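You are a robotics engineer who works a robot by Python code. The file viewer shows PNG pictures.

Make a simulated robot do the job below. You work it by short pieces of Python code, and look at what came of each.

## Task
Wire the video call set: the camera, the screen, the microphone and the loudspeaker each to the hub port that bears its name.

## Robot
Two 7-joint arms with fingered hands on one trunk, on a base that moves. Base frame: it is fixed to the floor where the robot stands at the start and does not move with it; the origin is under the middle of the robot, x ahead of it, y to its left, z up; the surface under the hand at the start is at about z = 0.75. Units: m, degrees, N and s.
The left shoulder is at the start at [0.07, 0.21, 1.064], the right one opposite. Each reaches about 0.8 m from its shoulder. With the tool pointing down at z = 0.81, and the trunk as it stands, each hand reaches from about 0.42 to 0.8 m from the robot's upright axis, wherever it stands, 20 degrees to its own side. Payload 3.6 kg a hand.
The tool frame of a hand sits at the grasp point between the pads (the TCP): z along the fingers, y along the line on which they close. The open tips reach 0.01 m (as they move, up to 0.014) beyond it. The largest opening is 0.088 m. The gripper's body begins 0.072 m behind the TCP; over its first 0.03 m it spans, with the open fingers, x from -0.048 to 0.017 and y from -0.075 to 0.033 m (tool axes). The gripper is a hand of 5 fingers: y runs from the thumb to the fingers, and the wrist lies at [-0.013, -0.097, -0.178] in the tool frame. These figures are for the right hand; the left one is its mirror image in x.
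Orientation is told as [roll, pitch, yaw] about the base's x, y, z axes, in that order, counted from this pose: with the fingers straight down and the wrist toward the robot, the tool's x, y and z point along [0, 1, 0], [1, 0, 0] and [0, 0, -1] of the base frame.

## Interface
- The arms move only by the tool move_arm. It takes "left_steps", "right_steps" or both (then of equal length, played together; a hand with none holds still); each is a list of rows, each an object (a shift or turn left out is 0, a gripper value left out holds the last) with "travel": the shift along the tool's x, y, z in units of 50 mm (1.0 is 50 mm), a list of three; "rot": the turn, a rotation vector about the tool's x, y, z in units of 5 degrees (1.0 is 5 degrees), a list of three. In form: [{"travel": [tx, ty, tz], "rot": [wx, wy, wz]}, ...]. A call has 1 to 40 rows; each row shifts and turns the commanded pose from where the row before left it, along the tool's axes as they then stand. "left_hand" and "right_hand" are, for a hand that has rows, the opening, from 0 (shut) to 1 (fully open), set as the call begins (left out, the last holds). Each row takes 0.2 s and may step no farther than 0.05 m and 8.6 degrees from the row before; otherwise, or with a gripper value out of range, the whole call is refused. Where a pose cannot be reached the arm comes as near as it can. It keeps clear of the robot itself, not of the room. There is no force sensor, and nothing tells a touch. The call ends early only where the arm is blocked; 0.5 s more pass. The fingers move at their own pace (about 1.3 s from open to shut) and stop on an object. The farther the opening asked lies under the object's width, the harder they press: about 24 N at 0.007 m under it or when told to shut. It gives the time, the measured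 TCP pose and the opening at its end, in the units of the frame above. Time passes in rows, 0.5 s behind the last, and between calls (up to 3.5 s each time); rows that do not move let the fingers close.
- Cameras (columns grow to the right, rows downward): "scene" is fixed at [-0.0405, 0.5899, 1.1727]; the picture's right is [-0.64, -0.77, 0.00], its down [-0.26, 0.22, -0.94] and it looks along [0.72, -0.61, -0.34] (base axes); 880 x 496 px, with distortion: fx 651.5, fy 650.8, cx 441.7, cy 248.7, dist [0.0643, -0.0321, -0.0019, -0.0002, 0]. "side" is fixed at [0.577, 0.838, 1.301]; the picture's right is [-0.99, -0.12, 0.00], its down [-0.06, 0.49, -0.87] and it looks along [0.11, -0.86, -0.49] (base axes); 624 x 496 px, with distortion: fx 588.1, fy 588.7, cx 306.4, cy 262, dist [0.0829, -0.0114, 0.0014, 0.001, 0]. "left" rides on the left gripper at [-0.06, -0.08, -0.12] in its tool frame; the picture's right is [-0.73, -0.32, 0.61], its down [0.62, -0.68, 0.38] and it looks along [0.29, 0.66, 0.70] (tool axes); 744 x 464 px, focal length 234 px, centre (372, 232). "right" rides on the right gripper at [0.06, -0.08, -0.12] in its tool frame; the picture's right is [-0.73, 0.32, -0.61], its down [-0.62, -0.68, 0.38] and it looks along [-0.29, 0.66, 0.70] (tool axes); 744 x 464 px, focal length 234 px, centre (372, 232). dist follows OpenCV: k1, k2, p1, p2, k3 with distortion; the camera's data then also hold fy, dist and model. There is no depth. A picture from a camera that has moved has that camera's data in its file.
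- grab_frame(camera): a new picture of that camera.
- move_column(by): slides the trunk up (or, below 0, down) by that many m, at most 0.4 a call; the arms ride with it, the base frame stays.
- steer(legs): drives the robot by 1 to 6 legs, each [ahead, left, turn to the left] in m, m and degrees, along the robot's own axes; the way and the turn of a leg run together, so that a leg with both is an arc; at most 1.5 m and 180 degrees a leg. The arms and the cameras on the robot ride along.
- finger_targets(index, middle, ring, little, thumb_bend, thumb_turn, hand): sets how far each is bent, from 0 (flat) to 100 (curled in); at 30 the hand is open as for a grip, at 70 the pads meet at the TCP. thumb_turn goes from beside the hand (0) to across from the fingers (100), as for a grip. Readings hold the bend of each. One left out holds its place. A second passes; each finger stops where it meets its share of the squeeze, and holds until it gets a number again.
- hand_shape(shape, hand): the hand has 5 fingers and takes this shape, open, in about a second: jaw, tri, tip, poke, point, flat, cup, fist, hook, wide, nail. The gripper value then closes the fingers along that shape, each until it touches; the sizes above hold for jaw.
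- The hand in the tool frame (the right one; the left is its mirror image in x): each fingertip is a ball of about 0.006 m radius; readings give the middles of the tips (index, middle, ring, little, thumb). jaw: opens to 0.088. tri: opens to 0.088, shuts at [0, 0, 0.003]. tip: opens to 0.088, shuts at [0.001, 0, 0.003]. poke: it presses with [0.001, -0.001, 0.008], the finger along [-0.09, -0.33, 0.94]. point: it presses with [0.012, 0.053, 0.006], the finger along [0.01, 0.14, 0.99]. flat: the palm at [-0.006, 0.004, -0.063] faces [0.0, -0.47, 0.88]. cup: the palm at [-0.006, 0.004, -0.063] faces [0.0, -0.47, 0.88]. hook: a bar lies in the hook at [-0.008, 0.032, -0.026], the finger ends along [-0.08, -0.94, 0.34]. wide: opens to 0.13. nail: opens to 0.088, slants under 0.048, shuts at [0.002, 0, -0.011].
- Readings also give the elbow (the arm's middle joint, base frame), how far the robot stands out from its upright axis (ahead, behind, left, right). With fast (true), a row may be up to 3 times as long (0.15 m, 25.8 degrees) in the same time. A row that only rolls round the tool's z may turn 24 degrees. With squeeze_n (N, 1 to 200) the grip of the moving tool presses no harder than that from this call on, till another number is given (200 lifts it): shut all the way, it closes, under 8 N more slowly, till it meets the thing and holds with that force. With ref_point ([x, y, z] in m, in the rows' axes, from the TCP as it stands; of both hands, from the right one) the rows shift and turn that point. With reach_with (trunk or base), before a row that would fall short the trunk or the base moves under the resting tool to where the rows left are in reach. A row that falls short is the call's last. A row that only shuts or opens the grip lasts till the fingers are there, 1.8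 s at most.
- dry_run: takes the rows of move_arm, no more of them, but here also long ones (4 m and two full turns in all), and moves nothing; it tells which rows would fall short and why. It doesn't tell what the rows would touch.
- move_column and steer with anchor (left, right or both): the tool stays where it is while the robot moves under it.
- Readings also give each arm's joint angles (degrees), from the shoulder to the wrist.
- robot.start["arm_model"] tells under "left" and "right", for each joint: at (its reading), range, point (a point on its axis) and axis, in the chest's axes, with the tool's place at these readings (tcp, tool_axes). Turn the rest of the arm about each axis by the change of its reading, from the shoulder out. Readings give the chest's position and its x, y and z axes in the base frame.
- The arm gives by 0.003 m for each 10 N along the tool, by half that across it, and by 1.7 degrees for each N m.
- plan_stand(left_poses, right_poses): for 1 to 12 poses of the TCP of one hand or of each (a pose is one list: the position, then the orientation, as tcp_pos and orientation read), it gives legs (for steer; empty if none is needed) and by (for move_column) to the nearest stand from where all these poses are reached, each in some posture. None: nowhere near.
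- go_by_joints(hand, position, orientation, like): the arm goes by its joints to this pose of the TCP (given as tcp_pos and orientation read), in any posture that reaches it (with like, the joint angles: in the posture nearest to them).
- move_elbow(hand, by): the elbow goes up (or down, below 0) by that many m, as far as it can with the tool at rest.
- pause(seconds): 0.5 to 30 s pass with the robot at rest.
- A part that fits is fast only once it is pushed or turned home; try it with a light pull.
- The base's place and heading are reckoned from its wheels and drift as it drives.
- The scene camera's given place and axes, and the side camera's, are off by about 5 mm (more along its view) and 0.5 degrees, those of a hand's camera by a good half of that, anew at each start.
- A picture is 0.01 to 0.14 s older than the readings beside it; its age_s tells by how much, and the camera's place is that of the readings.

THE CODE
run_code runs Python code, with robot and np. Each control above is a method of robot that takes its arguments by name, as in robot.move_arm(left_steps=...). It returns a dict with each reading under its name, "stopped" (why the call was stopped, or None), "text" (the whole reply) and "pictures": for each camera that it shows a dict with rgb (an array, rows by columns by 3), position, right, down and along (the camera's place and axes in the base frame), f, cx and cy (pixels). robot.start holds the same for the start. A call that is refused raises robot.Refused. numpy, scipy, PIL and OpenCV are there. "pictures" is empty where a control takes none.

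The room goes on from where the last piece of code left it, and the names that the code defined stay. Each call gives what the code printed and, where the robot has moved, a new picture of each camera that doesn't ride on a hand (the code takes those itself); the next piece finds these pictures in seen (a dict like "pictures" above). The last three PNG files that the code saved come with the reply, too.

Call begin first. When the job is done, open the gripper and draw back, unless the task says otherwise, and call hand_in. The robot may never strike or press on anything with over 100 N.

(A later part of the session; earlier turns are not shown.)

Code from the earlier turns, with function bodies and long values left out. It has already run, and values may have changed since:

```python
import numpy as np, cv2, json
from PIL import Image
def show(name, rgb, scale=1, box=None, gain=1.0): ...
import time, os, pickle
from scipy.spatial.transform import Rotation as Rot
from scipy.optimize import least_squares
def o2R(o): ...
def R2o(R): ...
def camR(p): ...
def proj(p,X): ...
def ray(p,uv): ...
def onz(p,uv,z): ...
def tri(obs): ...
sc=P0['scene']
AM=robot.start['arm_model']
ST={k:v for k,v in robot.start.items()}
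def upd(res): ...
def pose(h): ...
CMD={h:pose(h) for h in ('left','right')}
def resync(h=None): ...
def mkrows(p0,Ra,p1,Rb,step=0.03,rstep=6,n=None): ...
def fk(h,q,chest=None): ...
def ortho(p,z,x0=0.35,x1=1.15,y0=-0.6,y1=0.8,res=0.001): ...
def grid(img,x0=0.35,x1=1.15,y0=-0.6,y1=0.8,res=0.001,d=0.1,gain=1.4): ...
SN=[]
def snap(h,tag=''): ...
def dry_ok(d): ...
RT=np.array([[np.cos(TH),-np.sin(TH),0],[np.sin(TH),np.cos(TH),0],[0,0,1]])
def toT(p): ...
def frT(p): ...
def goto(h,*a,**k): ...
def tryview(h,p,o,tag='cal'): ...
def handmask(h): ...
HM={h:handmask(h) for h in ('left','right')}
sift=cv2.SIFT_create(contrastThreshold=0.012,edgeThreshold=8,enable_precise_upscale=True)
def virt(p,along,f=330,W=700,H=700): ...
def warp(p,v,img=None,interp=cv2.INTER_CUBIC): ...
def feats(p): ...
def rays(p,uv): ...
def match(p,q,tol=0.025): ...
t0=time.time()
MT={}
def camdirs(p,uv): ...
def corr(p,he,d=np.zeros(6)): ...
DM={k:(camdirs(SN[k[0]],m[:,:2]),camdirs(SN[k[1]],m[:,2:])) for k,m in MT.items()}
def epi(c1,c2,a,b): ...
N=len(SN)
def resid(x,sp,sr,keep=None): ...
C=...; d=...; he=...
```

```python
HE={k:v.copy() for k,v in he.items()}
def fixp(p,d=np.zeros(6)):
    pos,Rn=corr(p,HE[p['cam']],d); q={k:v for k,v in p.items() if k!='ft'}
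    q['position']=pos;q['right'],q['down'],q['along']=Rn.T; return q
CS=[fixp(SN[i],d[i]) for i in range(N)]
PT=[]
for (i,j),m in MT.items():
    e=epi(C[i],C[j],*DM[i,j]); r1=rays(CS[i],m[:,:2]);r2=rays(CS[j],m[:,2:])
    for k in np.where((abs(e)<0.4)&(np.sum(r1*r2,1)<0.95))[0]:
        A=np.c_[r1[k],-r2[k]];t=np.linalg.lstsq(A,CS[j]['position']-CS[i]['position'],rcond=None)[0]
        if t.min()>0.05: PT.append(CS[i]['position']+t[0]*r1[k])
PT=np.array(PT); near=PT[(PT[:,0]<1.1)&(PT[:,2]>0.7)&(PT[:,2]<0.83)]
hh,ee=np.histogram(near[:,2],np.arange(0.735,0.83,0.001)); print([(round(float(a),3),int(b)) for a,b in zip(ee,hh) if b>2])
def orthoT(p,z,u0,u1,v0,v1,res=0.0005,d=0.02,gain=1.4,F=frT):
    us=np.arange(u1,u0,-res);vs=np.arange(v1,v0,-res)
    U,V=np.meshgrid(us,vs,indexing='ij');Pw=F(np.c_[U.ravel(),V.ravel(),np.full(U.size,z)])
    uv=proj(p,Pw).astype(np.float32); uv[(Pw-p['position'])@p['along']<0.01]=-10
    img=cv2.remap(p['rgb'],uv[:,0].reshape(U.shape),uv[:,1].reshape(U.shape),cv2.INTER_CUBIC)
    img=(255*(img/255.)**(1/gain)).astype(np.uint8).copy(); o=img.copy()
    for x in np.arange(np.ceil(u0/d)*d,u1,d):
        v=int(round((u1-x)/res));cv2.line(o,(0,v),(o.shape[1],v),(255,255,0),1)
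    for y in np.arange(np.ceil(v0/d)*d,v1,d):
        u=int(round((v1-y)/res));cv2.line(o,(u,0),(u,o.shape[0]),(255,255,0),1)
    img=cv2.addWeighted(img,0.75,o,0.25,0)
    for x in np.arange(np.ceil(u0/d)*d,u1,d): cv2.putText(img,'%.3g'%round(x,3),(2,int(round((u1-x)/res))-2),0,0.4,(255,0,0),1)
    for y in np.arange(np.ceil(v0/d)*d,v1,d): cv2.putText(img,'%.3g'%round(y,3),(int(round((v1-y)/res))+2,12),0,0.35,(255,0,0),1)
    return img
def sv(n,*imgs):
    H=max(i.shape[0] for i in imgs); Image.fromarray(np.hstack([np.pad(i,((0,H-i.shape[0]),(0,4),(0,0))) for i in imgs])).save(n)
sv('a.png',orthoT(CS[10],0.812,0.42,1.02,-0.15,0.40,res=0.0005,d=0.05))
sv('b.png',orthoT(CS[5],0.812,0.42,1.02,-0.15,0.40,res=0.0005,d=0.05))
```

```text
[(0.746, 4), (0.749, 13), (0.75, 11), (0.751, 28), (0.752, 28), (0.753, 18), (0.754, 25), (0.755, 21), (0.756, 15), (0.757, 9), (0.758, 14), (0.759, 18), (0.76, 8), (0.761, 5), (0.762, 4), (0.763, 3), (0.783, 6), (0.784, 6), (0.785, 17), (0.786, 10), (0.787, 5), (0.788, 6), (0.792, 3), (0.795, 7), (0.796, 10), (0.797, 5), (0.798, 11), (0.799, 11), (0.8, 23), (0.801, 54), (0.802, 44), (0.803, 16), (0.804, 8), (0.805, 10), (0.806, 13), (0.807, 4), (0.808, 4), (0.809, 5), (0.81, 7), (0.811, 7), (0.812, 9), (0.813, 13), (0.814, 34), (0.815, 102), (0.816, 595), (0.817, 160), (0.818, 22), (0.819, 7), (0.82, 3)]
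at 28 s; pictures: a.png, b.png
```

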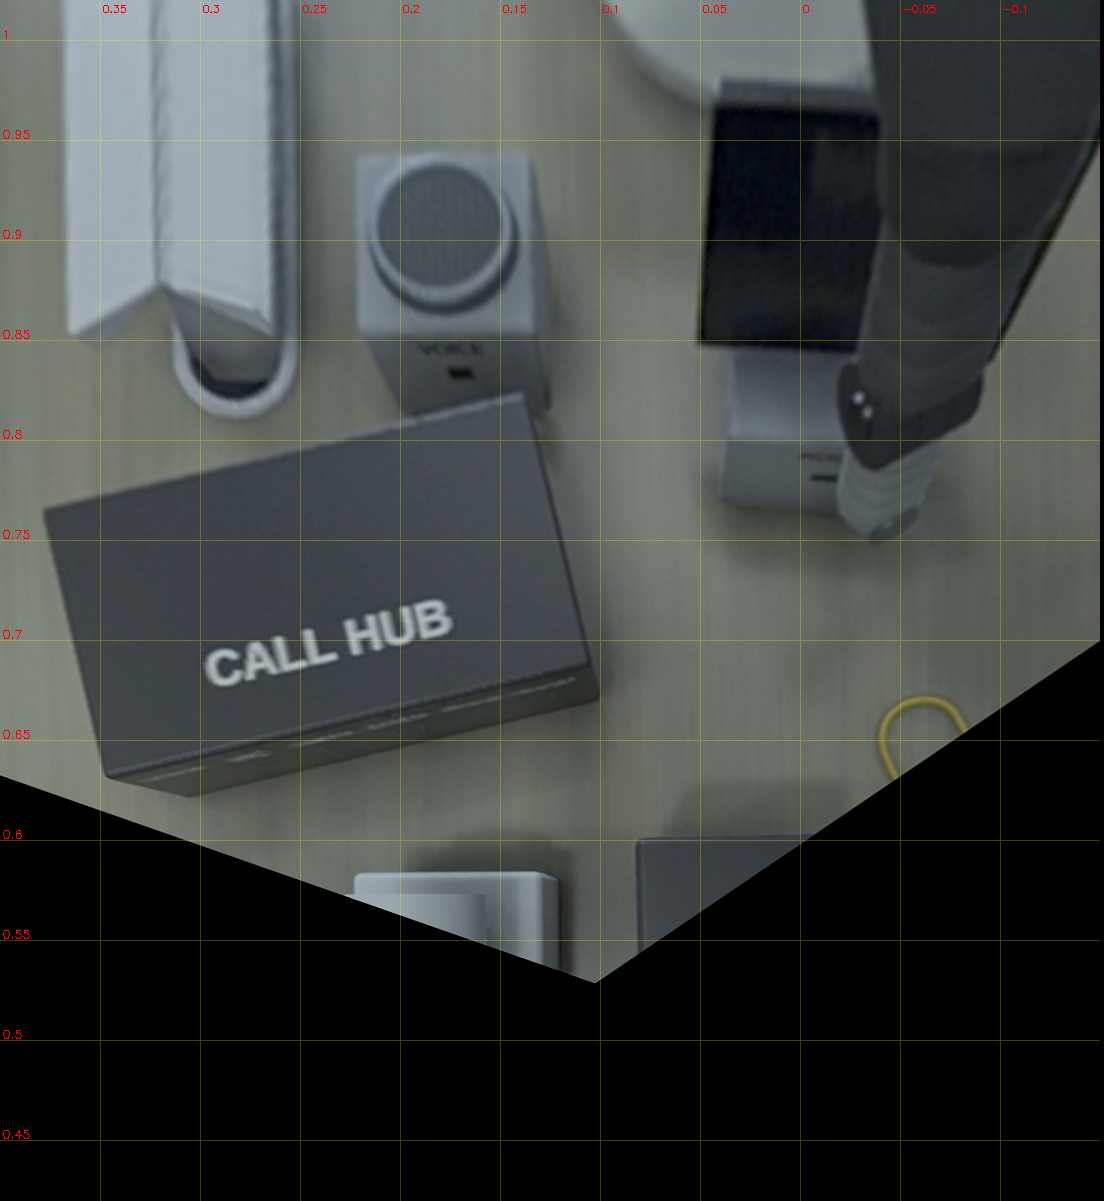

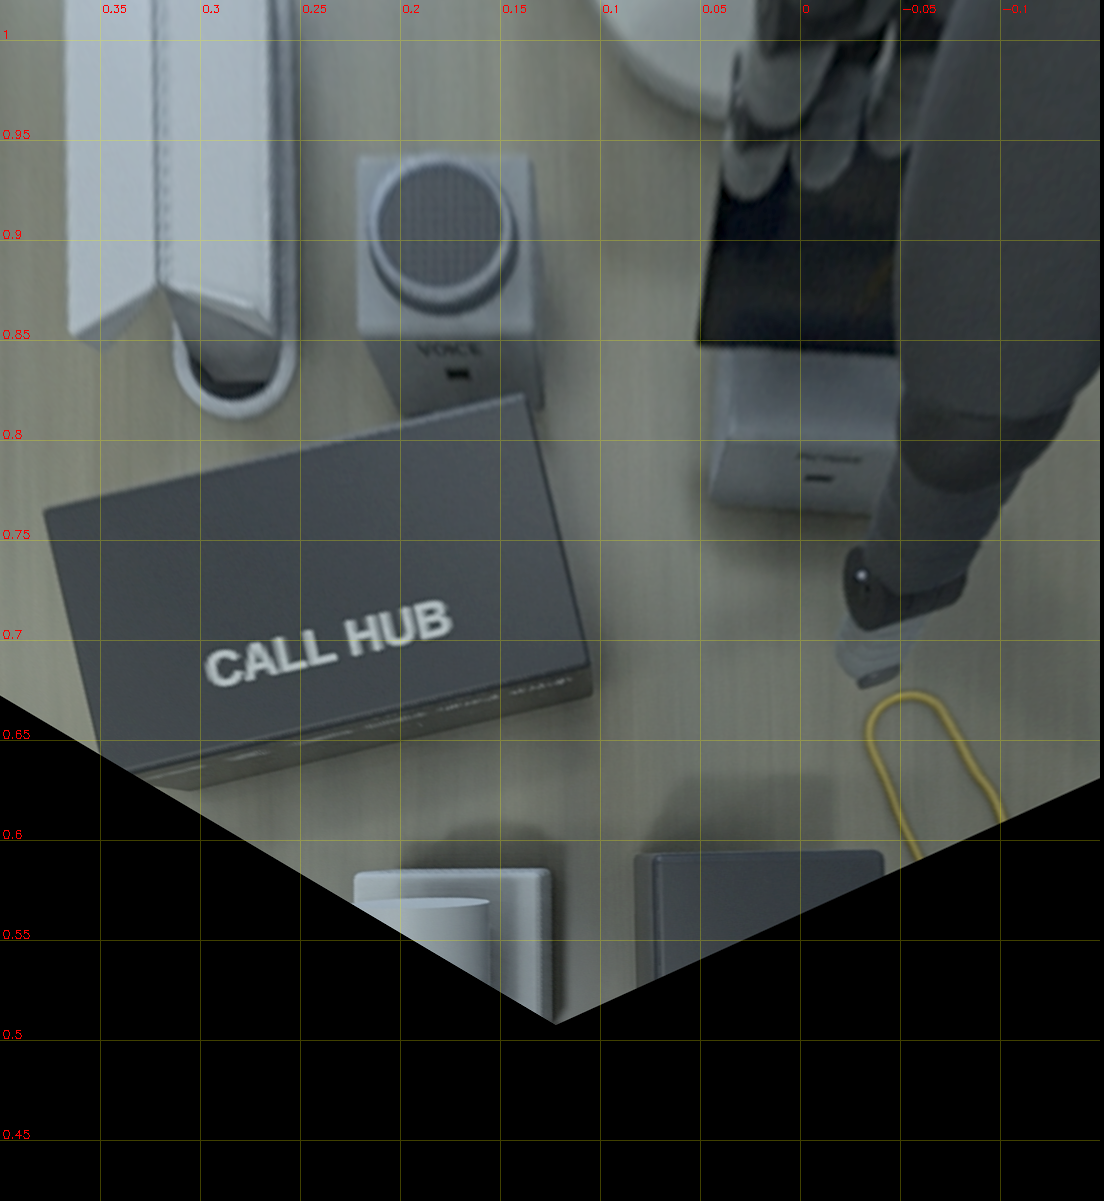

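```python
def jgo(h,p,o,like=None):
    if np.array(o).shape==(3,3): o=R2o(o)
    kw={} if like is None else {'like':[float(x) for x in like]}
    r=upd(robot.go_by_joints(hand=h,position=[float(x) for x in p],orientation=[float(x) for x in o],**kw))
    CMD[h]=(np.array(p,float),o2R(o))
    print(h,'at',pose(h)[0],ST[h+'_orientation'],ST[h+'_joint angles'],'elbow',ST[h+'_elbow'],'t',ST['time_s'])
    if r.get('stopped'): resync(h); raise RuntimeError('stopped')
goto('left',[0.60,0.45,1.08],[0,-15,0])
jgo('left',[0.50,0.45,1.08],[0,0,-20],like=[70,50,-80,100,70,-60,40])
tryview('left',[0.42,0.42,1.08],[0,10,-90])
tryview('left',[0.36,0.40,1.05],[0,20,-120])
show('a.png',SN[-1]['rgb'],2,gain=1.5)
print(toT(onz(CS[13],(370,386),0.7515)))
```

```text
left at [0.5983 0.4505 1.0827] [  0.1 -15.    0.1] err mm [-1.7  0.5  2.7] deg [0.1 0.  0.1] w 0.0876 t 29.7
left at [0.4998 0.4505 1.08  ] [0.1, 0.0, -20.0] [127.9, 76.7, -100.3, 84.2, 103.3, -80.8, -10.6] elbow [0.1483, 0.5033, 1.1234] t 33.8
DRY: left hand would fall short: row 7, 8, 9, 10, 11, 12, 13, 14, 15 (row 7: joint 3, 6 at its end (1 is at the shoulder); short by 0.005 m and 3.0 degrees; the last pose is in reach with the trunk moved by 0.05 m; with reach_with the robot looks for a place from which the rows are in reach)
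left fingertips at the last pose, as now bent (base frame): [[0.415, 0.372, 1.069], [0.429, 0.371, 1.068], [0.443, 0.371, 1.071], [0.456, 0.37, 1.087], [0.42, 0.469, 1.088]]
DRY: left hand would fall short: row 7, 8, 9, 10, 11, 12, 13, 14, 15, 16, 17, 18, 19, 20, 21 (row 7: joint 3, 6 at its end (1 is at the shoulder); short by 0.004 m and 2.0 degrees; another posture of the arm reaches the last pose; with reach_with the robot looks for a place from which the rows are in reach)
left fingertips at the last pose, as now bent (base frame): [[0.333, 0.363, 1.031], [0.345, 0.356, 1.03], [0.356, 0.348, 1.033], [0.366, 0.338, 1.049], [0.384, 0.441, 1.066]]
[0.3992 0.9099 0.7515]
at 34 s; pictures: scene, side, a.png
```

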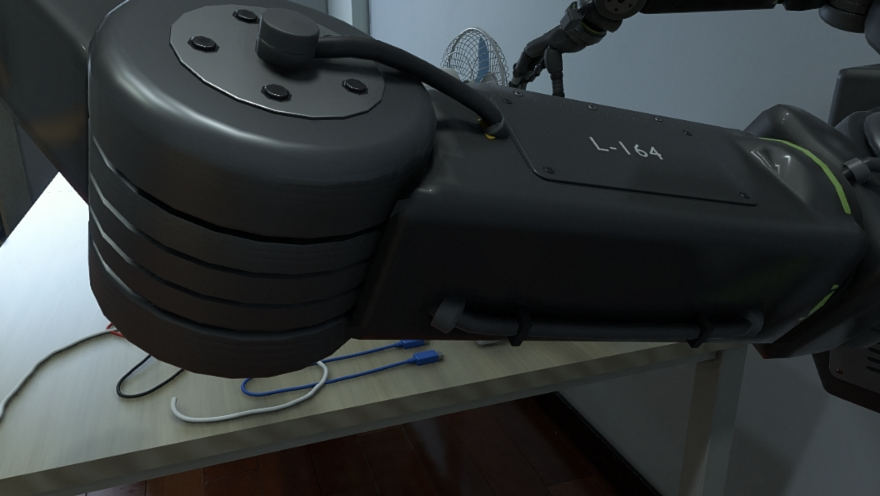

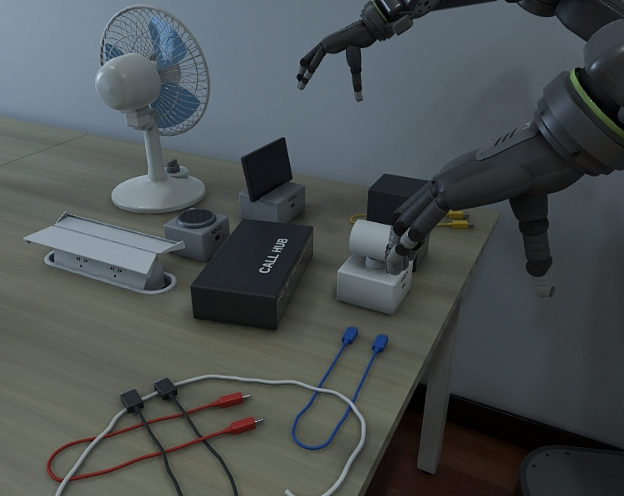

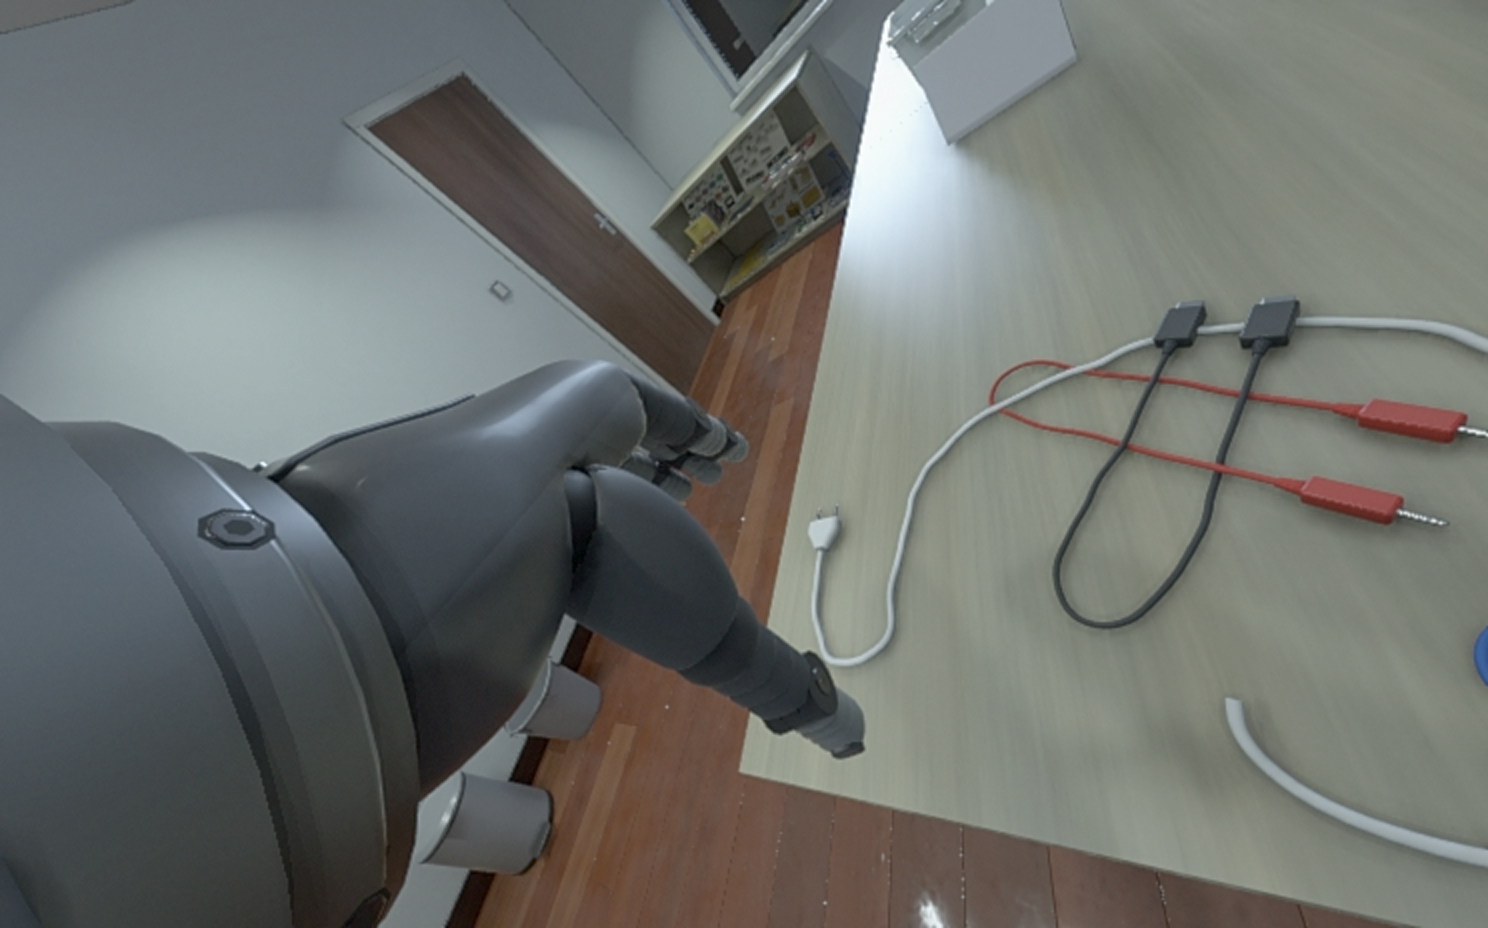

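```python
def _rot(a,t):
    K=np.array([[0,-a[2],a[1]],[a[2],0,-a[0]],[-a[1],a[0],0]]);return np.eye(3)+np.sin(t)*K+(1-np.cos(t))*K@K
AX={h:np.array([np.array(a)/np.linalg.norm(a) for a in AM[h]['axis']]) for h in AM}
PP={h:np.array(AM[h]['point']) for h in AM}; QA={h:np.array(AM[h]['at']) for h in AM}; LIM=np.array(AM['left']['range'])
def fkc(h,q):
    R=np.eye(3);t=np.zeros(3);pts=[];axs=[]
    for i in range(7):
        pts.append(R@PP[h][i]+t);axs.append(R@AX[h][i])
        Rj=_rot(AX[h][i],np.radians(q[i]-QA[h][i])); t=t+R@(PP[h][i]-Rj@PP[h][i]);R=R@Rj
    return R@np.array(AM[h]['tcp'])+t,R@np.array(AM[h]['tool_axes']).T,np.array(pts),np.array(axs)
def ikc(h,p,R,q0,it=60,center=True):
    q=np.array(q0,float)
    for k in range(it):
        pc,Rc,pts,axs=fkc(h,q); E=R@Rc.T
        w=Rot.from_matrix(E).as_rotvec(); e=np.r_[p-pc,0.3*w]
        J=np.vstack([np.cross(axs,pc-pts).T,0.3*axs.T]); Ji=J.T@np.linalg.inv(J@J.T+1e-4*np.eye(6))
        dq=Ji@e
        if center and k<it-8:
            g=np.exp(-(q-LIM[:,0])/12)-np.exp(-(LIM[:,1]-q)/12); g=g/(np.abs(g).max()+0.02)*0.12
            dq+=(np.eye(7)-Ji@J)@g
        dq*=min(1,0.4/(np.abs(dq).max()+1e-9)); q=q+np.degrees(dq); q[3]=max(q[3],3)
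        if not center and np.linalg.norm(e)<1e-4: break
    err=np.linalg.norm(e); return q,err,float(min((q-LIM[:,0]).min(),(LIM[:,1]-q).min()))
SEEDS=[[100,30,-90,90,70,-50,50],[50,20,-40,80,30,-30,0],[60,40,-40,80,-60,40,100],[60,10,0,60,90,-60,-60],[60,10,0,60,90,-60,120]]
def chest_now(): return np.array(ST['chest position']),np.array(ST['chest axes']).T
def ik(h,p,R,chest=None,seeds=SEEDS,all=False):
    c,Cx=chest or chest_now(); R=o2R(R) if np.array(R).shape==(3,) else R
    out=[]
    for s in seeds:
        q,e,m=ikc(h,Cx.T@(np.array(p)-c),Cx.T@R,s)
        if e<2e-3: out.append((m,q))
    out.sort(key=lambda a:-a[0])
    return out if all else (out[0] if out else (-99,None))
for p,o in (([0.42,0.42,1.05],[0,-20,-120]),([0.42,0.35,1.0],[0,-30,-140]),([0.40,0.3,1.0],[0,-40,-120]),([0.40,0.3,1.0],[0,0,-90])):
    print(p,o,[(round(m),q.round()) for m,q in ik('left',p,o,all=True)])
```

```text
[0.42, 0.42, 1.05] [0, -20, -120] [(-49, array([ 109.,   62.,  -98.,   52.,  149., -130., -102.])), (-51, array([104.,  62., -87.,  52., -35., 132.,  81.])), (-51, array([ 102.,   62.,  -83.,   52.,  144., -132.,  -98.])), (-54, array([  93.,   61.,  -67.,   52.,  139., -135.,  -93.])), (-91, array([ 100.,   62.,  -80.,   52.,  143., -133.,  263.]))]
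[0.42, 0.35, 1.0] [0, -30, -140] [(-52, array([  97.,   55.,  -94.,   60.,  154., -133., -108.])), (-53, array([ 93.,  55., -87.,  60., -28., 134.,  75.])), (-53, array([  91.,   55.,  -84.,   60.,  151., -134., -104.])), (-57, array([  80.,   53.,  -62.,   60.,  145., -138.,  -95.])), (-73, array([ 106.,   54., -112.,   60.,  159., -130.,  245.]))]
[0.4, 0.3, 1.0] [0, -40, -120] [(-29, array([  79.,   67.,  -73.,   79.,  163., -110.,  -88.])), (-30, array([ 75.,  67., -67.,  79., -19., 111.,  93.])), (-30, array([  71.,   66.,  -61.,   79.,  160., -111.,  -85.])), (-32, array([  62.,   63.,  -47.,   79.,  156., -113.,  -80.])), (-98, array([  82.,   68.,  -77.,   79.,  164., -110.,  270.]))]
[0.4, 0.3, 1.0] [0, 0, -90] [(-4, array([ 117.,   79., -100.,  106.,  132.,  -85.,  -59.])), (-7, array([101.,  79., -82., 106., -51.,  88., 123.])), (-8, array([ 95.,  79., -75., 106., 129., -89., -56.])), (-10, array([ 84.,  78., -62., 106., 127., -91., -54.])), (-94, array([  66.,   -4.,   40.,  106.,  -17., -175.,  240.]))]
at 34 s; pictures: none, as the robot has not moved
```

```python
def Rplug(h,head,tilt=0,roll=0):
    """tool rotation (table frame) with the index side along heading; tilt>0 fingers point forward"""
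    a=np.radians(head); f=np.array([np.cos(a),np.sin(a),0]); l=np.array([-f[1],f[0],0]); z=np.array([0,0,-1.])
    R=np.c_[f,-l,z] if h=='right' else np.c_[-f,l,z]
    return Rot.from_rotvec(f*np.radians(roll)).as_matrix()@Rot.from_rotvec(-l*np.radians(tilt)).as_matrix()@R
def P6(pT,RTt): return [float(x) for x in np.r_[frT(pT),R2o(RT@RTt)]]
for nm,ps in (('mic',[P6([0.865,0.178,0.785],Rplug('right',0))]),('hub',[P6([0.64,0.2,0.785],Rplug('right',13))]),('far',[P6([1.0,0.3,0.785],Rplug('right',90))])):
    r=robot.plan_stand(right_poses=ps); print(nm,r['text'])
s=tryview('left',[0.42,0.36,1.0],[0,0,-60])
show('a.png',SN[-1]['rgb'],1.5,gain=1.6)
```

```text
mic legs: [[0.375, 0.075, 0.0]]
by: 0.0
hub legs: [[0.15, 0.15, 0.0]]
by: 0.0
far legs: [[0.45, 0.075, 0.0]]
by: 0.0
left at [0.4202 0.358  0.9998] [ -0.   -0.1 -60.1] err mm [ 0.2 -2.  -0.2] deg [-0.1 -0.  -0.1] w 0.0876 t 35.9
   id 14 elbow(T) [-0.0711  0.5206  1.0838] [119.0, 86.9, -99.2, 105.9, 120.3, -79.3, -38.4]
at 36 s; pictures: scene, side, a.png
```

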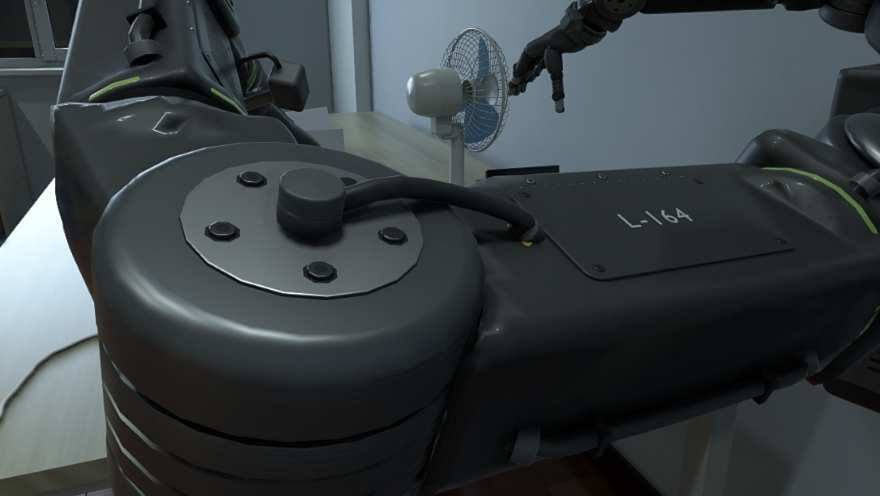

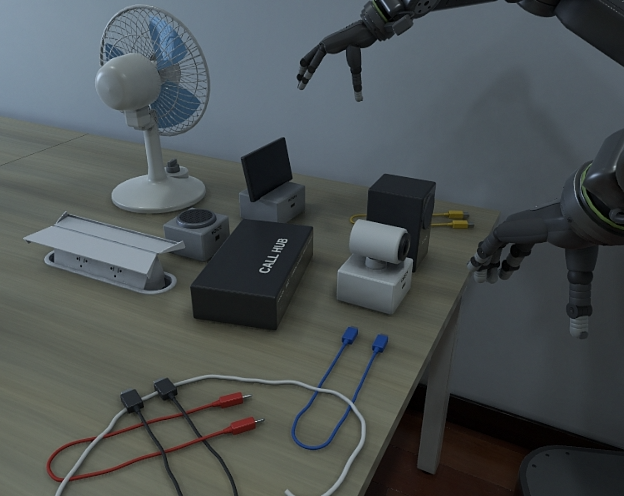

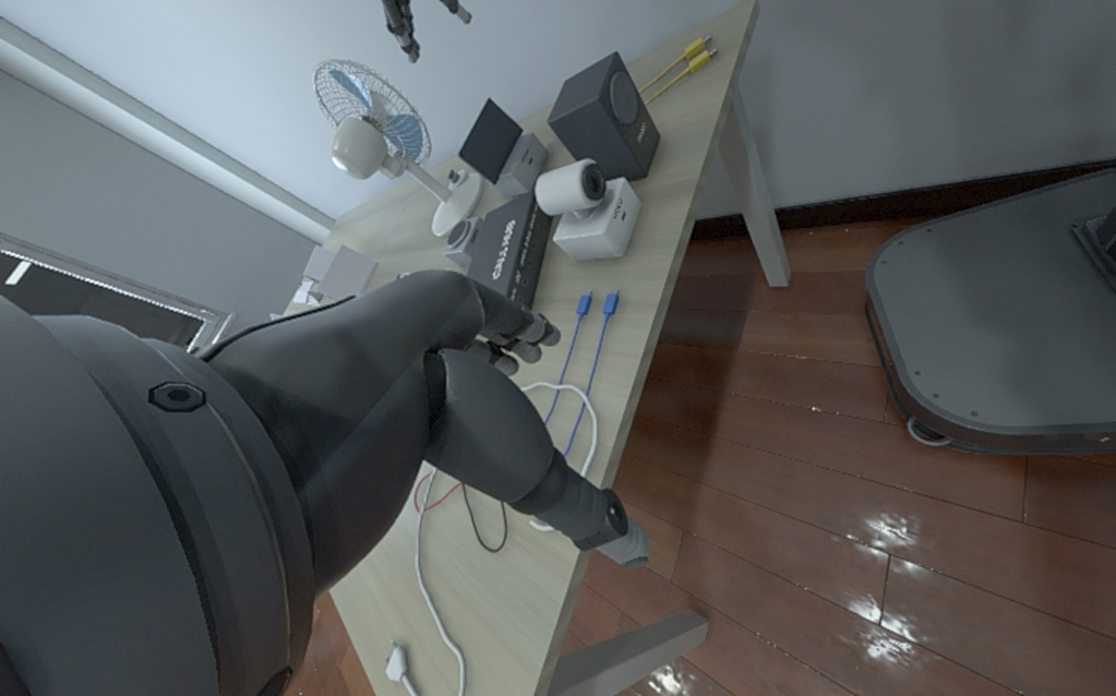

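```python
s=fixp(SN[-1])
for z in (0.12,0.2,0.28): print(z,'base front',onz(s,(868/1.5,290/1.5),z),onz(s,(895/1.5,380/1.5),z),'left side',onz(s,(1100/1.5,428/1.5),z),'right side',onz(s,(1000/1.5,203/1.5),z),'col plate',onz(s,(1073/1.5,228/1.5),z))
print('legs',toT(onz(s,(780/1.5,287/1.5),0)),toT(onz(s,(703/1.5,630/1.5),0)))
for y in (0.0,0.1,0.15):
    for uv in ((828,398),(805,335)):
        dd=ray(sc,uv); print(y,sc['position']+dd*(y-sc['position'][1])/dd[1])
def chestT(u,v,hd,z): return np.array([u,v,z]),Rot.from_euler('z',hd,degrees=True).as_matrix()
t0=time.time()
S2=[[100,30,-90,90,70,-50,50],[60,10,0,60,90,-60,-60],[60,10,0,60,90,-60,120]]
for z in (1.1,1.2,1.3):
  for hd in (-30,0,30):
    print('z',z,'heading',hd)
    for du in (0.3,0.4,0.5,0.6):
        print('  du',du,[int(ik('right',[du,-dv,0.785],Rplug('right',0),chestT(0,0,hd,z),S2)[0]) for dv in (0.0,0.1,0.2,0.3,0.4,0.5,0.6)])
print(time.time()-t0)
```

```text
0.12 base front [ 0.2042 -0.1615  0.12  ] [0.2112 0.0709 0.12  ] left side [-0.0117  0.1901  0.12  ] right side [-0.0486 -0.3009  0.12  ] col plate [-0.1112 -0.1954  0.12  ]
0.2 base front [ 0.2145 -0.1168  0.2   ] [0.2209 0.0969 0.2   ] left side [0.0159 0.2065 0.2   ] right side [-0.018  -0.2451  0.2   ] col plate [-0.0756 -0.148   0.2   ]
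0.28 base front [ 0.2248 -0.0722  0.28  ] [0.2306 0.123  0.28  ] left side [0.0435 0.223  0.28  ] right side [ 0.0125 -0.1892  0.28  ] col plate [-0.04   -0.1007  0.28  ]
legs [ 0.4663 -0.1593  0.    ] [0.4441 0.8306 0.    ]
0.0 [0.13   0.     0.8498]
0.0 [0.1579 0.     0.901 ]
0.1 [0.1011 0.1    0.9046]
0.1 [0.1243 0.1    0.9471]
0.15 [0.0866 0.15   0.9319]
0.15 [0.1074 0.15   0.9701]
z 1.1 heading -30
  du 0.3 [-17, -5, -4, 3, 4, 5, 10]
  du 0.4 [-19, -6, 4, 6, 7, 9, 13]
  du 0.5 [-99, -14, -2, 2, 5, 9, -99]
  du 0.6 [-99, -99, -99, -99, -99, -99, -99]
z 1.1 heading 0
  du 0.3 [-23, -20, -15, -11, -6, 15, 10]
  du 0.4 [-2, -7, -6, -2, -4, 3, 18]
  du 0.5 [-3, 2, 3, 1, 1, 8, 24]
  du 0.6 [-99, -5, 0, 2, 5, 17, -99]
z 1.1 heading 30
  du 0.3 [-26, -21, -16, -13, 0, 14, 17]
  du 0.4 [-24, -19, -14, -6, 13, 25, 27]
  du 0.5 [-7, -8, -8, 1, 22, 24, 36]
  du 0.6 [-2, -2, 0, 12, 29, 30, 21]
z 1.2 heading -30
  du 0.3 [-15, -8, -5, 1, 3, 8, 16]
  du 0.4 [-19, -6, 1, 5, 7, 12, 19]
  du 0.5 [-99, -99, -3, 3, 8, -99, -99]
  du 0.6 [-99, -99, -99, -99, -99, -99, -99]
z 1.2 heading 0
  du 0.3 [-18, -12, -8, -4, 0, 7, 20]
  du 0.4 [-7, -10, -8, -1, 2, 8, 20]
  du 0.5 [-5, 2, 3, 4, 7, 13, 29]
  du 0.6 [-99, -99, 1, 6, 13, 9, -99]
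z 1.2 heading 30
  du 0.3 [-41, -34, -10, -5, 1, 9, 8]
  du 0.4 [-17, -13, -8, -3, 11, 18, 26]
  du 0.5 [-9, -9, -3, 2, 21, 37, 42]
  du 0.6 [1, 2, 3, 15, 31, 34, 12]
z 1.3 heading -30
  du 0.3 [-14, -6, 0, 3, 7, 13, 24]
  du 0.4 [-99, -6, 0, 5, 10, 18, -99]
  du 0.5 [-99, -99, -99, -99, -99, -99, -99]
  du 0.6 [-99, -99, -99, -99, -99, -99, -99]
z 1.3 heading 0
  du 0.3 [-19, -19, 0, 3, 8, 15, 28]
  du 0.4 [-3, -5, -1, 3, 10, 18, 29]
  du 0.5 [-99, 1, 5, 9, 14, 23, -99]
  du 0.6 [-99, -99, -99, -99, -99, -99, -99]
z 1.3 heading 30
  du 0.3 [-28, -26, -1, 3, 9, 16, 26]
  du 0.4 [-11, -6, 0, 3, 10, 27, 30]
  du 0.5 [-4, -4, 1, 9, 21, 38, 34]
  du 0.6 [9, 7, 11, 21, 36, 20, -99]
29.856638431549072
at 36 s; pictures: none, as the robot has not moved
```

```python
goto('left',[0.60,0.36,0.95],[0,0,-10])
Z=[{'travel':[0,0,0],'rot':[0,0,0]}]
def grip(h,w,rows=1,**kw):
    r=upd(robot.move_arm(**{h+'_steps':Z*rows,h+'_hand':float(np.clip(w/0.088,0,1))},**kw)); 
    print(h,'width',ST[h+'_gripper_width'],'bend',ST[h+'_bend'],'\n   tips mm',(np.array(ST[h+'_fingertips'])*1000).round(1).tolist()); return r
def shape(h,s): upd(robot.hand_shape(shape=s,hand=h))
def fingers(h,**kw):
    upd(robot.finger_targets(hand=h,**kw)); print(h,'width',ST[h+'_gripper_width'],'bend',ST[h+'_bend'],'\n   tips mm',(np.array(ST[h+'_fingertips'])*1000).round(1).tolist())
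ims=[]
def both():
    a=robot.grab_frame(camera='side')['pictures']['side']; uv=proj(a,pose('left')[0]+[0,0,0.03]).astype(int)
    b=robot.grab_frame(camera='left')['pictures']['left']
    A=cv2.resize(a['rgb'][uv[1]-75:uv[1]+55,uv[0]-80:uv[0]+80],None,fx=3,fy=3,interpolation=cv2.INTER_CUBIC)
    B=cv2.resize(b['rgb'][165:360,230:470],None,fx=2,fy=2,interpolation=cv2.INTER_CUBIC)
    ims.append((255*(np.vstack([A,B])/255.)**0.6).astype(np.uint8))
for sname in ('jaw','tri','tip'):
    shape('left',sname); print(sname); grip('left',0.02); both()
sv('a.png',*ims); ims=[]
shape('left','tri'); grip('left',0.02); fingers('left',ring=0,little=0); both()
fingers('left',ring=100,little=100); both()
shape('left','nail'); print('nail'); grip('left',0.02); both()
sv('b.png',*ims)
```

```text
left at [0.6018 0.3612 0.9501] [ -0.1  -0.1 -10.1] err mm [1.8 1.2 0.1] deg [-0.1 -0.1 -0.1] w 0.0876 t 38.4
jaw
left width 0.0199 bend [63.0, 61.0, 61.0, 61.0, 61.0, 100.0] 
   tips mm [[-5.3, 13.8, 3.0], [8.8, 16.4, 3.1], [23.2, 16.3, 0.2], [35.9, 17.3, -9.5], [-0.1, -15.2, 1.7]]
tri
left width 0.0181 bend [61.0, 61.0, 95.0, 96.0, 62.0, 100.0] 
   tips mm [[-7.9, 15.0, 3.8], [6.5, 14.0, 2.5], [21.0, -6.4, -46.7], [30.7, -7.2, -52.2], [0.0, -16.7, 3.0]]
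tip
left width 0.0179 bend [61.0, 93.0, 95.0, 96.0, 62.0, 100.0] 
   tips mm [[-0.4, 15.5, 2.9], [6.5, -3.2, -40.4], [21.0, -6.4, -46.7], [30.0, -7.0, -51.4], [0.4, -16.8, 3.0]]
left width 0.0168 bend [67.0, 67.0, 97.0, 98.0, 64.0, 100.0] 
   tips mm [[-5.5, 11.0, 1.2], [8.1, 11.7, 1.9], [21.4, -6.1, -48.8], [31.0, -7.0, -53.8], [-1.2, -6.9, 0.2]]
left width 0.0183 bend [61.0, 62.0, 74.0, 76.0, 62.0, 100.0] 
   tips mm [[-6.2, 16.6, 3.0], [8.1, 16.7, 1.8], [22.1, 11.3, -18.1], [33.2, 6.1, -27.2], [0.1, -16.8, 2.9]]
left width 0.0187 bend [61.0, 62.0, 92.0, 94.0, 62.0, 100.0] 
   tips mm [[-6.2, 16.6, 3.0], [8.1, 16.7, 1.8], [20.9, -7.5, -41.9], [30.2, -8.2, -49.5], [0.1, -16.8, 2.9]]
nail
left width 0.0207 bend [71.0, 93.0, 95.0, 96.0, 50.0, 100.0] 
   tips mm [[-2.5, 15.9, -10.6], [7.4, -2.5, -40.6], [21.4, -5.8, -46.1], [30.6, -7.1, -52.1], [-1.6, -16.7, -12.1]]
at 57 s; pictures: scene, side, a.png, b.png
```

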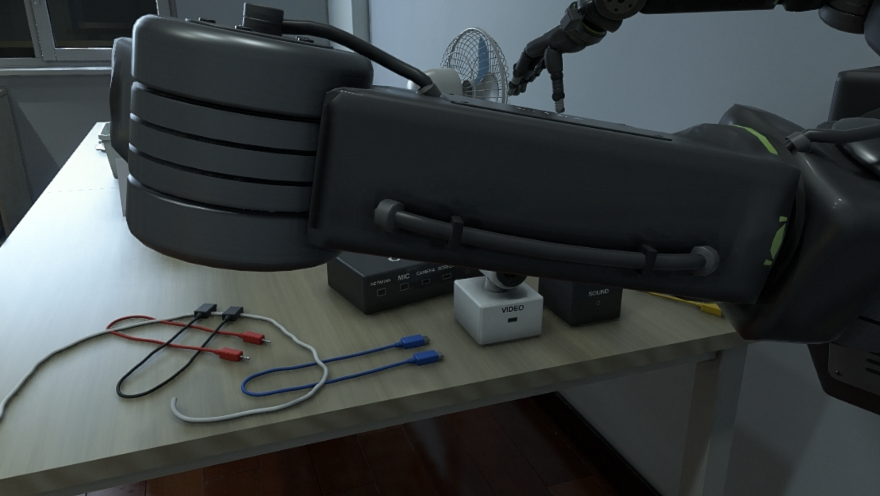

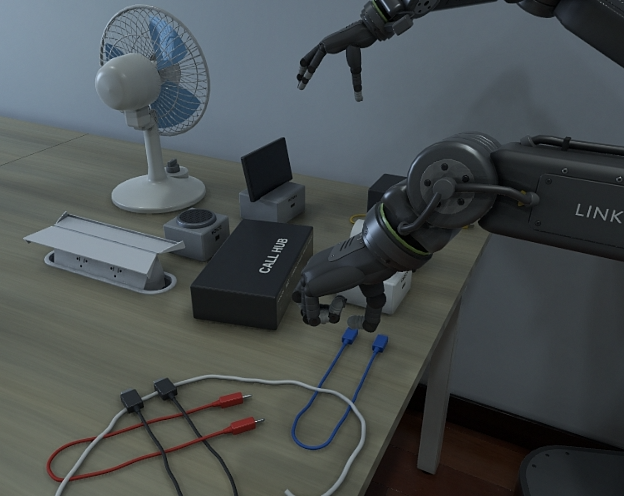

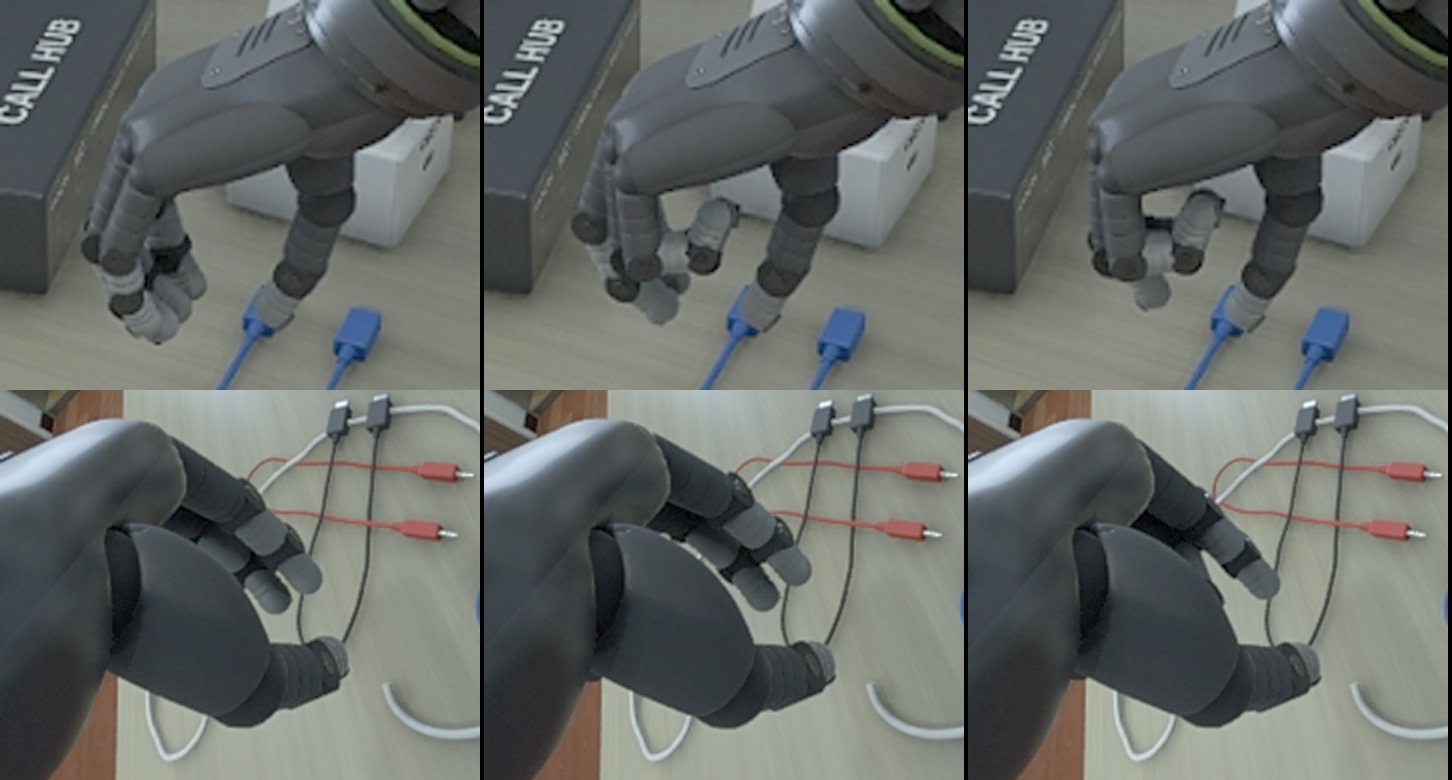

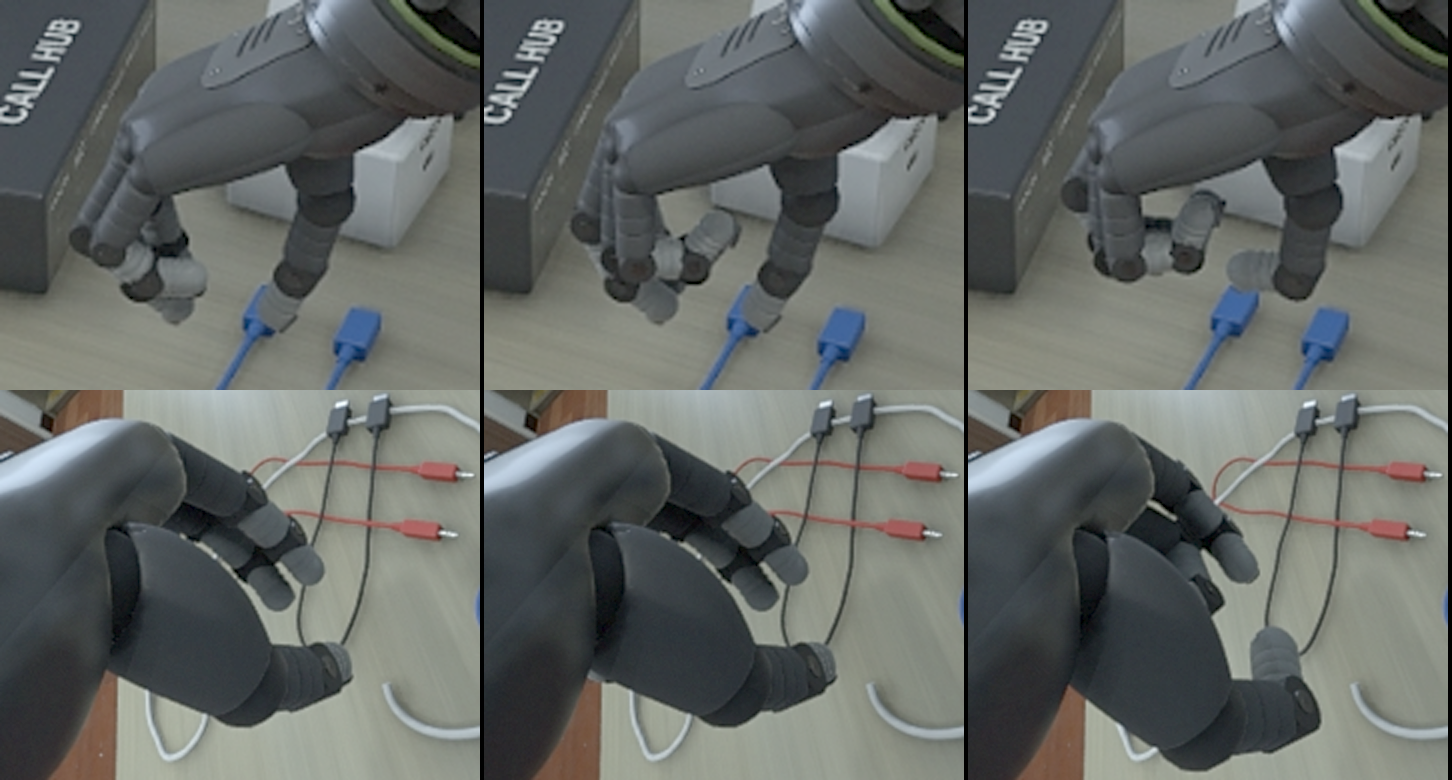

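```python
ims=[]
shape('left','tri'); grip('left',0.025)
for i in range(4): fingers('left',ring=0,little=0)
both()
fingers('left',index=62,middle=62,thumb_bend=62); both()
grip('left',0.02); both()
sv('a.png',*ims)
```

```text
left width 0.0229 bend [59.0, 59.0, 95.0, 96.0, 60.0, 100.0] 
   tips mm [[-7.1, 18.1, 3.6], [6.9, 17.6, 4.7], [21.4, -6.4, -46.6], [30.6, -7.1, -52.1], [-0.4, -18.2, 3.5]]
left width 0.0228 bend [59.0, 59.0, 73.0, 76.0, 59.0, 100.0] 
   tips mm [[-7.1, 18.1, 3.6], [7.0, 18.1, 2.5], [23.0, 12.0, -17.5], [33.3, 6.9, -27.0], [0.0, -19.3, 2.6]]
left width 0.0232 bend [59.0, 59.0, 27.0, 44.0, 58.0, 100.0] 
   tips mm [[-7.1, 18.1, 3.6], [7.0, 18.1, 2.5], [24.5, 54.8, -8.6], [37.9, 38.5, -18.7], [0.0, -19.3, 2.6]]
left width 0.0232 bend [59.0, 59.0, 6.0, 9.0, 49.0, 100.0] 
   tips mm [[-7.1, 18.1, 3.6], [7.0, 18.1, 2.5], [26.8, 76.9, -16.3], [43.1, 59.2, -26.7], [0.0, -19.3, 2.6]]
left width 0.0232 bend [59.0, 59.0, 1.0, 0.0, 49.0, 100.0] 
   tips mm [[-7.1, 18.1, 3.6], [7.0, 18.1, 2.5], [26.3, 81.6, -19.6], [46.0, 64.2, -31.1], [0.0, -19.3, 2.6]]
left width 0.0148 bend [62.0, 62.0, 1.0, 0.0, 47.0, 100.0] 
   tips mm [[-4.8, 13.8, 2.6], [8.5, 15.2, 3.3], [26.3, 81.6, -19.6], [46.0, 64.2, -31.1], [0.1, -14.7, 2.9]]
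left width 0.0188 bend [60.0, 61.0, 93.0, 95.0, 62.0, 100.0] 
   tips mm [[-6.9, 15.9, 3.2], [7.3, 16.2, 2.5], [20.8, -6.4, -43.8], [29.4, -7.1, -50.8], [-1.1, -15.8, 3.0]]
at 67 s; pictures: scene, side, a.png
```

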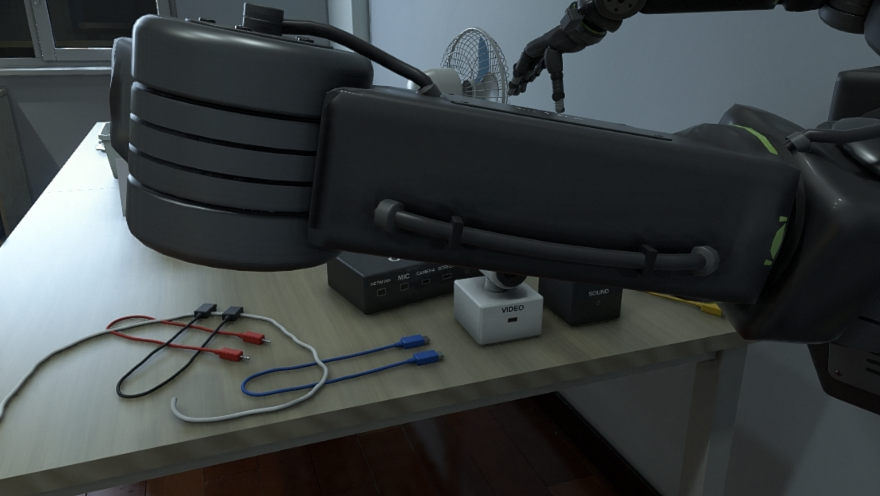

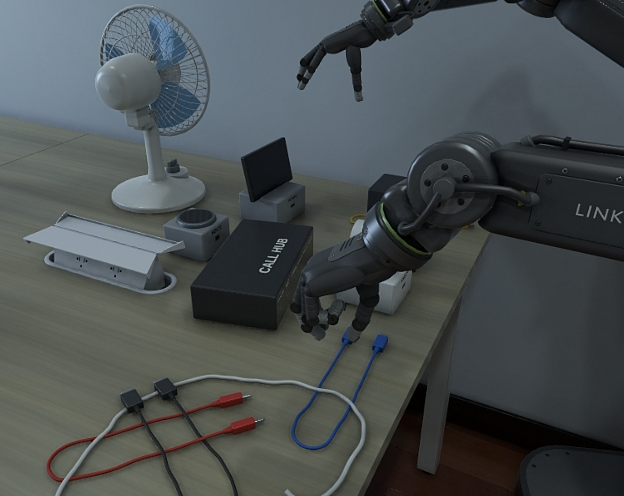

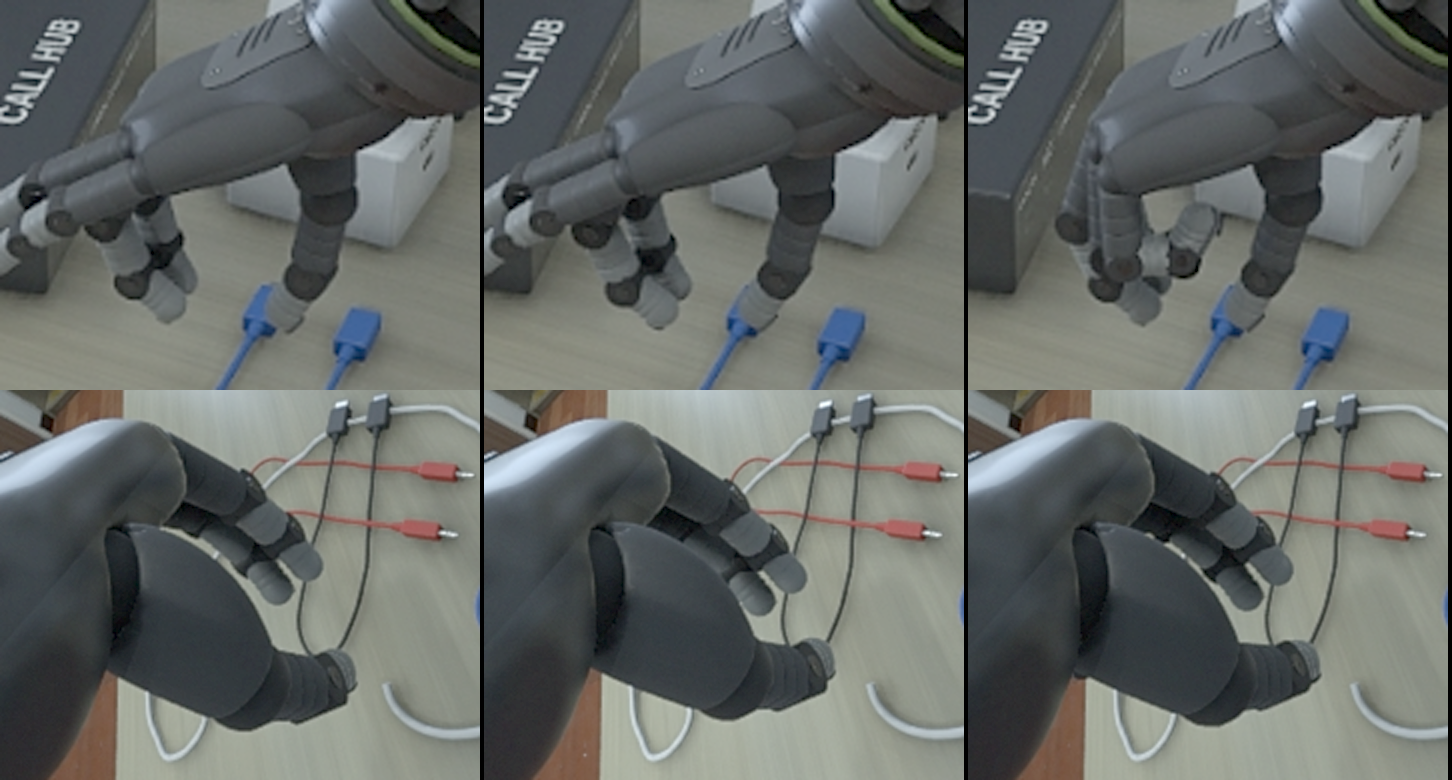

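```python
goto('left',[0.585,0.20,0.90],[0,0,-15])
goto('left',[0.585,0.175,0.80],[0,0,-15],hold=2); b1=snap('left','blue')
goto('left',[0.63,0.17,0.80],[-20,-15,-10],hold=2); b2=snap('left','blue')
def vview(p,target,f=1200,W=700,H=500,gain=1.5,up=None):
    v=virt(p,np.array(target)-p['position'],f,W,H); v['rgb']=(255*(warp(p,v)/255.)**(1/gain)).astype(np.uint8); return v
show('a.png',b1['rgb'],2,gain=1.4);show('b.png',b2['rgb'],2,gain=1.4)
sv('c.png',orthoT(fixp(b1),0.7625,0.45,0.57,0.26,0.36,res=0.00015,d=0.01),orthoT(fixp(b2),0.7625,0.45,0.57,0.26,0.36,res=0.00015,d=0.01))
```

```text
left at [0.5819 0.1986 0.8997] [  0.1   0.2 -14.8] err mm [-3.1 -1.4 -0.3] deg [0.1 0.2 0.2] w 0.0188 t 69.2
left at [0.5835 0.1751 0.7992] [  0.    0.2 -14.9] err mm [-1.5  0.1 -0.8] deg [0.1 0.2 0.1] w 0.0189 t 70.5
left at [0.6303 0.1701 0.799 ] [-19.8 -14.8 -10.2] err mm [ 0.3  0.1 -1. ] deg [ 0.2  0.2 -0.1] w 0.0189 t 72.0
at 72 s; pictures: scene, side, a.png, b.png, c.png
```

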